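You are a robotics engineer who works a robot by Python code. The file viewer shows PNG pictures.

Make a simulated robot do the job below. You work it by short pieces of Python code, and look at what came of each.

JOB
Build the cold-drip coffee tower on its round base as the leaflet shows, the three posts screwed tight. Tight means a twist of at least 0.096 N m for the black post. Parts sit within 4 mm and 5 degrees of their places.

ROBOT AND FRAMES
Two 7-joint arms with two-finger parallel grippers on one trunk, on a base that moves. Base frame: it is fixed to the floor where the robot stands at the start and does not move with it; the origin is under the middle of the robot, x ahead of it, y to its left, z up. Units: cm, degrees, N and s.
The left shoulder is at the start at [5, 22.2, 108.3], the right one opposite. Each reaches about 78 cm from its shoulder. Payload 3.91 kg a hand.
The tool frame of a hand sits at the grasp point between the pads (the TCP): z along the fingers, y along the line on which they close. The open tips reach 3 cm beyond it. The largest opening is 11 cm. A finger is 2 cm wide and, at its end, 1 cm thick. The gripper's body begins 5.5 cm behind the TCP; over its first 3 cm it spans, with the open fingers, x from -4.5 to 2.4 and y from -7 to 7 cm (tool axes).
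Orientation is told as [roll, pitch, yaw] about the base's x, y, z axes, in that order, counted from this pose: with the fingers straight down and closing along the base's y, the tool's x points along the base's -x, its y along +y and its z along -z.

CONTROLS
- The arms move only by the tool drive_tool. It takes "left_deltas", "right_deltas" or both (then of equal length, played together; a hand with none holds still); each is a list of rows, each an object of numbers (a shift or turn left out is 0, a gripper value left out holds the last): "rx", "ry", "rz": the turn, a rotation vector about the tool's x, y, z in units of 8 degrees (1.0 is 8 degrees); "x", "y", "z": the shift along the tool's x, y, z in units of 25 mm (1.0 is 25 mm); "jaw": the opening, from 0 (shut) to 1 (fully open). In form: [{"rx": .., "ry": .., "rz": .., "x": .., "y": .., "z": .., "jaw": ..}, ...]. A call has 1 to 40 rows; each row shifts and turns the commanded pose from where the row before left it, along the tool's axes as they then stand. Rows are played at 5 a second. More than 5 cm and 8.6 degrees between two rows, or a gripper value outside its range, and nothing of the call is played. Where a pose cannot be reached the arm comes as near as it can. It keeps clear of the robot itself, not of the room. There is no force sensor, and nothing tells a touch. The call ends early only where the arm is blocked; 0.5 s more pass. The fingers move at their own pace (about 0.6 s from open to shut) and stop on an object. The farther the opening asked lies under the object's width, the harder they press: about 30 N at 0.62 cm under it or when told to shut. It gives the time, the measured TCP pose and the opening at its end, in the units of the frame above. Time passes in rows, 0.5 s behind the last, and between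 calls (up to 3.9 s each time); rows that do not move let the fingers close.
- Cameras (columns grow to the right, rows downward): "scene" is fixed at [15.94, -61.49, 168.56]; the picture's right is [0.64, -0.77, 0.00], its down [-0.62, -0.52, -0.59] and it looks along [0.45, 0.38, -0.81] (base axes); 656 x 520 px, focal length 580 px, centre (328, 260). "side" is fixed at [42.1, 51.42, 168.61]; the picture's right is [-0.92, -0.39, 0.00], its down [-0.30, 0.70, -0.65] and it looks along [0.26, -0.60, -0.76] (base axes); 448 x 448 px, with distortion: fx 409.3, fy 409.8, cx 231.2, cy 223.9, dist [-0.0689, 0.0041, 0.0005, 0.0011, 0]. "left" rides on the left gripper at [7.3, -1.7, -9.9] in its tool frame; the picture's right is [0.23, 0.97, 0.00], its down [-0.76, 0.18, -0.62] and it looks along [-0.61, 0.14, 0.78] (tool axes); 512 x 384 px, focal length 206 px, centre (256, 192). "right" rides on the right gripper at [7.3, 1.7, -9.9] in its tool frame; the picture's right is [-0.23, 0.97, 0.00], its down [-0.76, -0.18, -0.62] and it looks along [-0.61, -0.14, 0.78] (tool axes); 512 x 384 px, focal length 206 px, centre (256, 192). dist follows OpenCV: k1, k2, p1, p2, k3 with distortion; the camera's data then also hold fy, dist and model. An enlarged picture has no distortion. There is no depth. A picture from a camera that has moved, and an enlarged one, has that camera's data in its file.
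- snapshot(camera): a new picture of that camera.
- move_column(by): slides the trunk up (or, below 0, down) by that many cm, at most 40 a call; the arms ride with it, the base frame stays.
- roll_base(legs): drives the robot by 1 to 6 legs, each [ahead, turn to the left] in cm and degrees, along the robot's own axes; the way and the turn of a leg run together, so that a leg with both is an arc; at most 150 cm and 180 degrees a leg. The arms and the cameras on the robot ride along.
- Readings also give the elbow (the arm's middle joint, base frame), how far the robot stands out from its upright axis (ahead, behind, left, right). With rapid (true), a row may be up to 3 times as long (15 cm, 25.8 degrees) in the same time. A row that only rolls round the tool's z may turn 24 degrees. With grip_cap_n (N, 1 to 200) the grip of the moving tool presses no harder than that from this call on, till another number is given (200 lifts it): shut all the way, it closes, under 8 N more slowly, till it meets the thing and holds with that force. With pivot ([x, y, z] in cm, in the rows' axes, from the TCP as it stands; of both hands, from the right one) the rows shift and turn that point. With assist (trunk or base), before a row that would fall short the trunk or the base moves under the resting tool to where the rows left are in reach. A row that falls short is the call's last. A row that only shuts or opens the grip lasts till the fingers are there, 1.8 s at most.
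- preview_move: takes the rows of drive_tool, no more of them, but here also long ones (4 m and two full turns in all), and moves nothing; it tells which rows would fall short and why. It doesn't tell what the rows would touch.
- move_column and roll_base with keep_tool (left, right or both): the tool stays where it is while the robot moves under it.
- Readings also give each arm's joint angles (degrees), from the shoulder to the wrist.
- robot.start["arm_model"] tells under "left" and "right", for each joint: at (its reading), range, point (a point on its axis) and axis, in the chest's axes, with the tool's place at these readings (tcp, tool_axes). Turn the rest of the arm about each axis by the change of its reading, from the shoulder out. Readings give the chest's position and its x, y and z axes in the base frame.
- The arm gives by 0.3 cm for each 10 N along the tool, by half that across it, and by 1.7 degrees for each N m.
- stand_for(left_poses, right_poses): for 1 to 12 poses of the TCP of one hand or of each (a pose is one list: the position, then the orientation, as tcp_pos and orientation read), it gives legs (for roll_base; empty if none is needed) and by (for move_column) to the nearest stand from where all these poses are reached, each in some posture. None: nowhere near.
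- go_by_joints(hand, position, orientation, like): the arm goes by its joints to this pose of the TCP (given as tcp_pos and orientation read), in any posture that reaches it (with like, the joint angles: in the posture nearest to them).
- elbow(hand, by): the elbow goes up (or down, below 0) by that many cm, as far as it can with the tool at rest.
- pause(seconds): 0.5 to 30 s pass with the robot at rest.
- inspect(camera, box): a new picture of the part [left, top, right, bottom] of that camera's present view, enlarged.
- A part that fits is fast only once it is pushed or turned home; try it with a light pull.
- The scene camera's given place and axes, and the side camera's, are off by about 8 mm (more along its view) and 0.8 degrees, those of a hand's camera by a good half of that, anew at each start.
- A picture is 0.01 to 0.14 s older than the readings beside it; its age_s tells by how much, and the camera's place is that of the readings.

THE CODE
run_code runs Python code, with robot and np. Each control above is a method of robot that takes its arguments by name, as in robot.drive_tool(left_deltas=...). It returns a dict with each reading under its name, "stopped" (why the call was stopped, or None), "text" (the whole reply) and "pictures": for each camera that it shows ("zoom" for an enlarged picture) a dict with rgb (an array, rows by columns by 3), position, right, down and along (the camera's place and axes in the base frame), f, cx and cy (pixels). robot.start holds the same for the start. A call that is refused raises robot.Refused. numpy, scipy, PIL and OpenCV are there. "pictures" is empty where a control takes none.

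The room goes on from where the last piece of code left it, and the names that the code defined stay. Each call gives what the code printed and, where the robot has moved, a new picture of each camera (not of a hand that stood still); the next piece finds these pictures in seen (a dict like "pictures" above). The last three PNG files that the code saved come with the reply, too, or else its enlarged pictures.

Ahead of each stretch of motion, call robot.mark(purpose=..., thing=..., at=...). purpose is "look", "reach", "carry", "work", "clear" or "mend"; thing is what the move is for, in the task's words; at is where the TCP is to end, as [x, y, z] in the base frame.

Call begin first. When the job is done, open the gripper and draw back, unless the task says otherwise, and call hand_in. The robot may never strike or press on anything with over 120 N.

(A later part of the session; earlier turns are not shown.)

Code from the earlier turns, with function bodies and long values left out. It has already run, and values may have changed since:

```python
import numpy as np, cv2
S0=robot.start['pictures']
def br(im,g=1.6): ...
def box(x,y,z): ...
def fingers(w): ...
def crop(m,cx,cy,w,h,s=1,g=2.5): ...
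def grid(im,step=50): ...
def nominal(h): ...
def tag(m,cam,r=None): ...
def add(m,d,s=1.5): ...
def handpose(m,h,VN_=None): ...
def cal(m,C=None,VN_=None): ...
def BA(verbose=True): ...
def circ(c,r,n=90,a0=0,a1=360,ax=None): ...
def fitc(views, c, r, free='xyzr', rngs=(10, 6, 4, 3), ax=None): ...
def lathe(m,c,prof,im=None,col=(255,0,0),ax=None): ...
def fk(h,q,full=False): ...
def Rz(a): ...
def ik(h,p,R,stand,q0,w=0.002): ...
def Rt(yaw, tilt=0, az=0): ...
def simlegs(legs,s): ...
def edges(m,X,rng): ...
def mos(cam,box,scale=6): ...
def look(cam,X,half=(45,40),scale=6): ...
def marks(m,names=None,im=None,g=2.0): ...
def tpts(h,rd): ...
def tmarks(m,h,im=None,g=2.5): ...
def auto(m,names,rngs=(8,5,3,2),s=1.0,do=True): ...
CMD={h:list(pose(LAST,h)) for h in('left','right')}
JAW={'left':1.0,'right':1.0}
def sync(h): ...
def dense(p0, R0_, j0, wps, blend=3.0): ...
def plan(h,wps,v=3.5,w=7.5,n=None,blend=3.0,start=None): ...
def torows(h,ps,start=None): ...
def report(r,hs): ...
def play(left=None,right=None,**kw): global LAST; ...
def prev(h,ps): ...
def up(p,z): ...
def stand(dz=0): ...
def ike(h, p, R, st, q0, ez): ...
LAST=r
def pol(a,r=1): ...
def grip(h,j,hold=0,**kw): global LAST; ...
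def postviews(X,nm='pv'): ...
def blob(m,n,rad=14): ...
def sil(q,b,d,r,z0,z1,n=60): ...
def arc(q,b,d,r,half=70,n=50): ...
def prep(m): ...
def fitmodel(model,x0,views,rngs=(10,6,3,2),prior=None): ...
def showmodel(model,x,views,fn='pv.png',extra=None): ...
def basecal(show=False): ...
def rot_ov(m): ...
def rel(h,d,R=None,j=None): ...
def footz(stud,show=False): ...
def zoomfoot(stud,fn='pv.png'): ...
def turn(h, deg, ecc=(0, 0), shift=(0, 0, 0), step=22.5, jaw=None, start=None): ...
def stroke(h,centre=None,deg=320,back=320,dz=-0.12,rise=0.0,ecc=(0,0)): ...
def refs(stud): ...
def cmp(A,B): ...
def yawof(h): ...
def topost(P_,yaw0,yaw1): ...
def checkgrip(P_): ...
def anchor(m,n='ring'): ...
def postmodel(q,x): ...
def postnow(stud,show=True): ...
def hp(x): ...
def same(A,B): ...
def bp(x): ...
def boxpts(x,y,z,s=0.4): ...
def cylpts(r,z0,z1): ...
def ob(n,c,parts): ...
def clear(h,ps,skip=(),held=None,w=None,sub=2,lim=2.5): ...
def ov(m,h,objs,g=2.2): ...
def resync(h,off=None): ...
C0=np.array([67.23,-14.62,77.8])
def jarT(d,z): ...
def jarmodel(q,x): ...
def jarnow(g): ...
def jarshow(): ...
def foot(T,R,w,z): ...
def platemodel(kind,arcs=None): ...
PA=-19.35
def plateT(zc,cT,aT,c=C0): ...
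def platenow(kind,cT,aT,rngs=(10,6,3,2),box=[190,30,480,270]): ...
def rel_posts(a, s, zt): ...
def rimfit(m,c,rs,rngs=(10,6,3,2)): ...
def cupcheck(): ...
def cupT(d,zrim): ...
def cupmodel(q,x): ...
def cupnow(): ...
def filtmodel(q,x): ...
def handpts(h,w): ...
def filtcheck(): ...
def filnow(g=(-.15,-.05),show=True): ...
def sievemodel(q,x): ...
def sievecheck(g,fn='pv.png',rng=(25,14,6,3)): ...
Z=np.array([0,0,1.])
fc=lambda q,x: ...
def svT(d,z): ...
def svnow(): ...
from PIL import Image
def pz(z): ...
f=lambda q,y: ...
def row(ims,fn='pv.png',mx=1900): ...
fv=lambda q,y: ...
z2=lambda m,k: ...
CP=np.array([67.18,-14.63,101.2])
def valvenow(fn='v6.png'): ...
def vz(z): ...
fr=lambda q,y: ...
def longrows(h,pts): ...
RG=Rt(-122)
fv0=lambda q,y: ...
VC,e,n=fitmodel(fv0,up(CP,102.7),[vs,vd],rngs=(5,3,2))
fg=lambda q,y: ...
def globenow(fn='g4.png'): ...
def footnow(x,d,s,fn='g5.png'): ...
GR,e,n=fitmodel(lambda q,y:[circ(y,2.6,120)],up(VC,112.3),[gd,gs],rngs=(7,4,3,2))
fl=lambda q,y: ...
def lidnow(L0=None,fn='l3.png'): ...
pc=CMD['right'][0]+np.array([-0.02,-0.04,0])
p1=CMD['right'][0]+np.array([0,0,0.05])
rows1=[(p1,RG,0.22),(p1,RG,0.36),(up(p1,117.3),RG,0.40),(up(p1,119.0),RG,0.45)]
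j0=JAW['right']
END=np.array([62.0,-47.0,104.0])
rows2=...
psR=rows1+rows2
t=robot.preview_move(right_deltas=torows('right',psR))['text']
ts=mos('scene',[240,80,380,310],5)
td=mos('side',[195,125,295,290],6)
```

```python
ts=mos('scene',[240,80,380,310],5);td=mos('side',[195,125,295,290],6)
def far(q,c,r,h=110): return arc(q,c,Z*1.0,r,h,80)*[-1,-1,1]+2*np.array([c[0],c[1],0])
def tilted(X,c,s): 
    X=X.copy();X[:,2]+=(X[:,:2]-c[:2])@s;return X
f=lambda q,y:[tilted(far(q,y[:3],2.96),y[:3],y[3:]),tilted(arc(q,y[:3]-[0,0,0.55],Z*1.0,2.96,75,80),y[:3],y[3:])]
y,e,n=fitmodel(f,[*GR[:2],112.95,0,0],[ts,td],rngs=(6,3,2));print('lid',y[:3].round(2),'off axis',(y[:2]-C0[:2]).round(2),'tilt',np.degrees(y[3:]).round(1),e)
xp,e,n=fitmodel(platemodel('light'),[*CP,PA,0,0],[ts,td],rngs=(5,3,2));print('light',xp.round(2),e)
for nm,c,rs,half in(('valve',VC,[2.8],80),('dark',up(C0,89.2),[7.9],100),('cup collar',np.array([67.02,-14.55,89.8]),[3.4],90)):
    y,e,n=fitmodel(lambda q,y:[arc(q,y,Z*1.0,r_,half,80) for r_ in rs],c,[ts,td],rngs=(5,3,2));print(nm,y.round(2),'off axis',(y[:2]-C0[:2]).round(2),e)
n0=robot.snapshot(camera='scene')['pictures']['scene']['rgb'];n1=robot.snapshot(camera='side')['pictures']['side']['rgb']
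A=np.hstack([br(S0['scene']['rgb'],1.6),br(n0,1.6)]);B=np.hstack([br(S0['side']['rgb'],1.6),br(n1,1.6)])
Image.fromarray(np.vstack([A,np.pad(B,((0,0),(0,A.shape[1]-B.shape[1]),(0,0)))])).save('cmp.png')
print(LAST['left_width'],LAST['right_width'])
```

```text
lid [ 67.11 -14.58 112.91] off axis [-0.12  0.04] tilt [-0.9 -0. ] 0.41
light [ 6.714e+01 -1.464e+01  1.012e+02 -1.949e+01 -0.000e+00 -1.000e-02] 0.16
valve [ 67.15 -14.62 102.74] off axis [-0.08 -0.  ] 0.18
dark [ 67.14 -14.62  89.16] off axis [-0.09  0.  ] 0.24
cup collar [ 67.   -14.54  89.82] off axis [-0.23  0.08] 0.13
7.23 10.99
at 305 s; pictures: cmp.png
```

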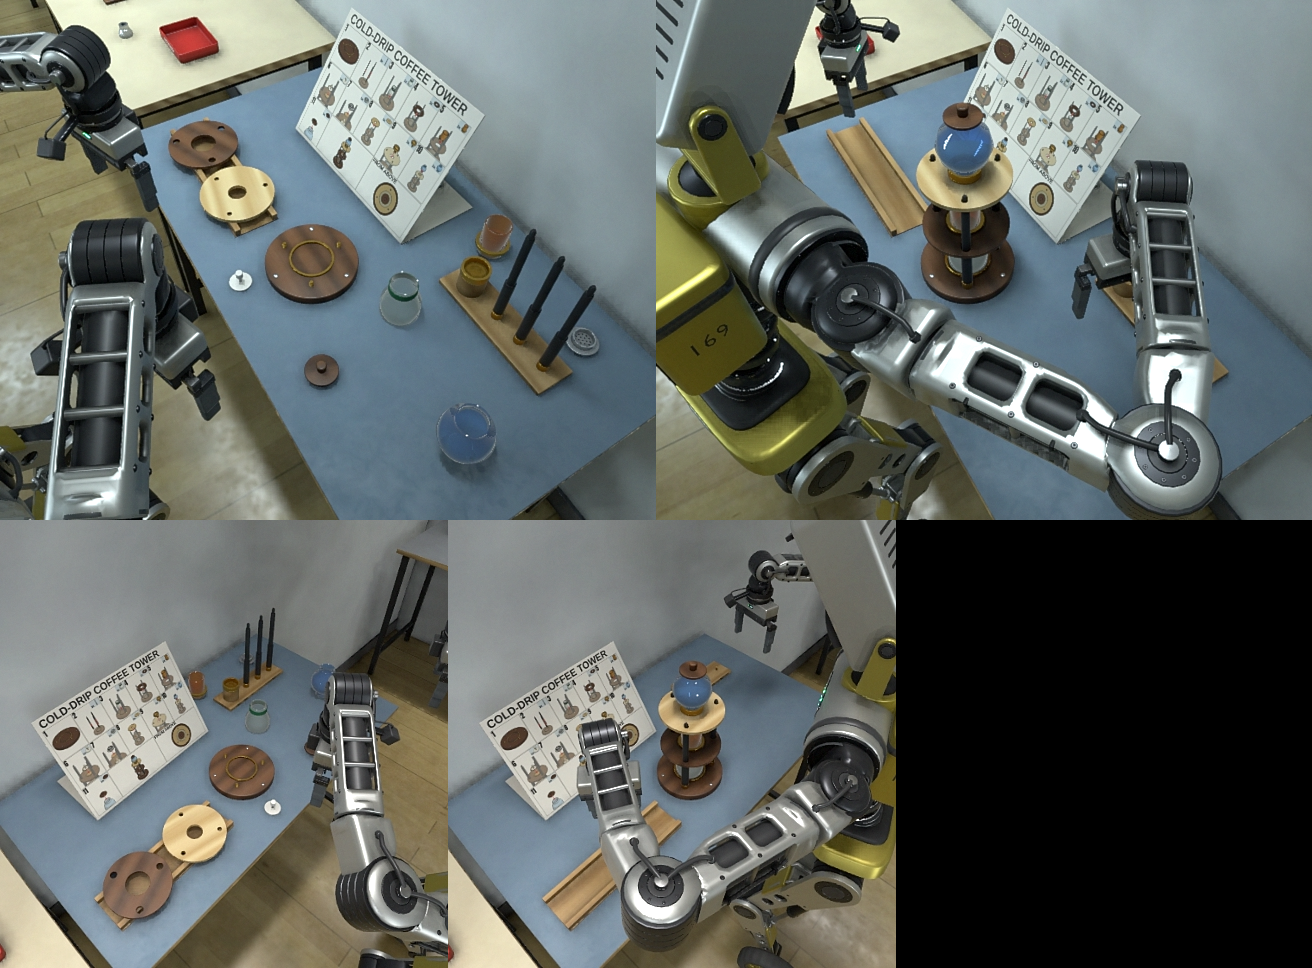

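Request:
hand_in()

```text
Handed in.
```

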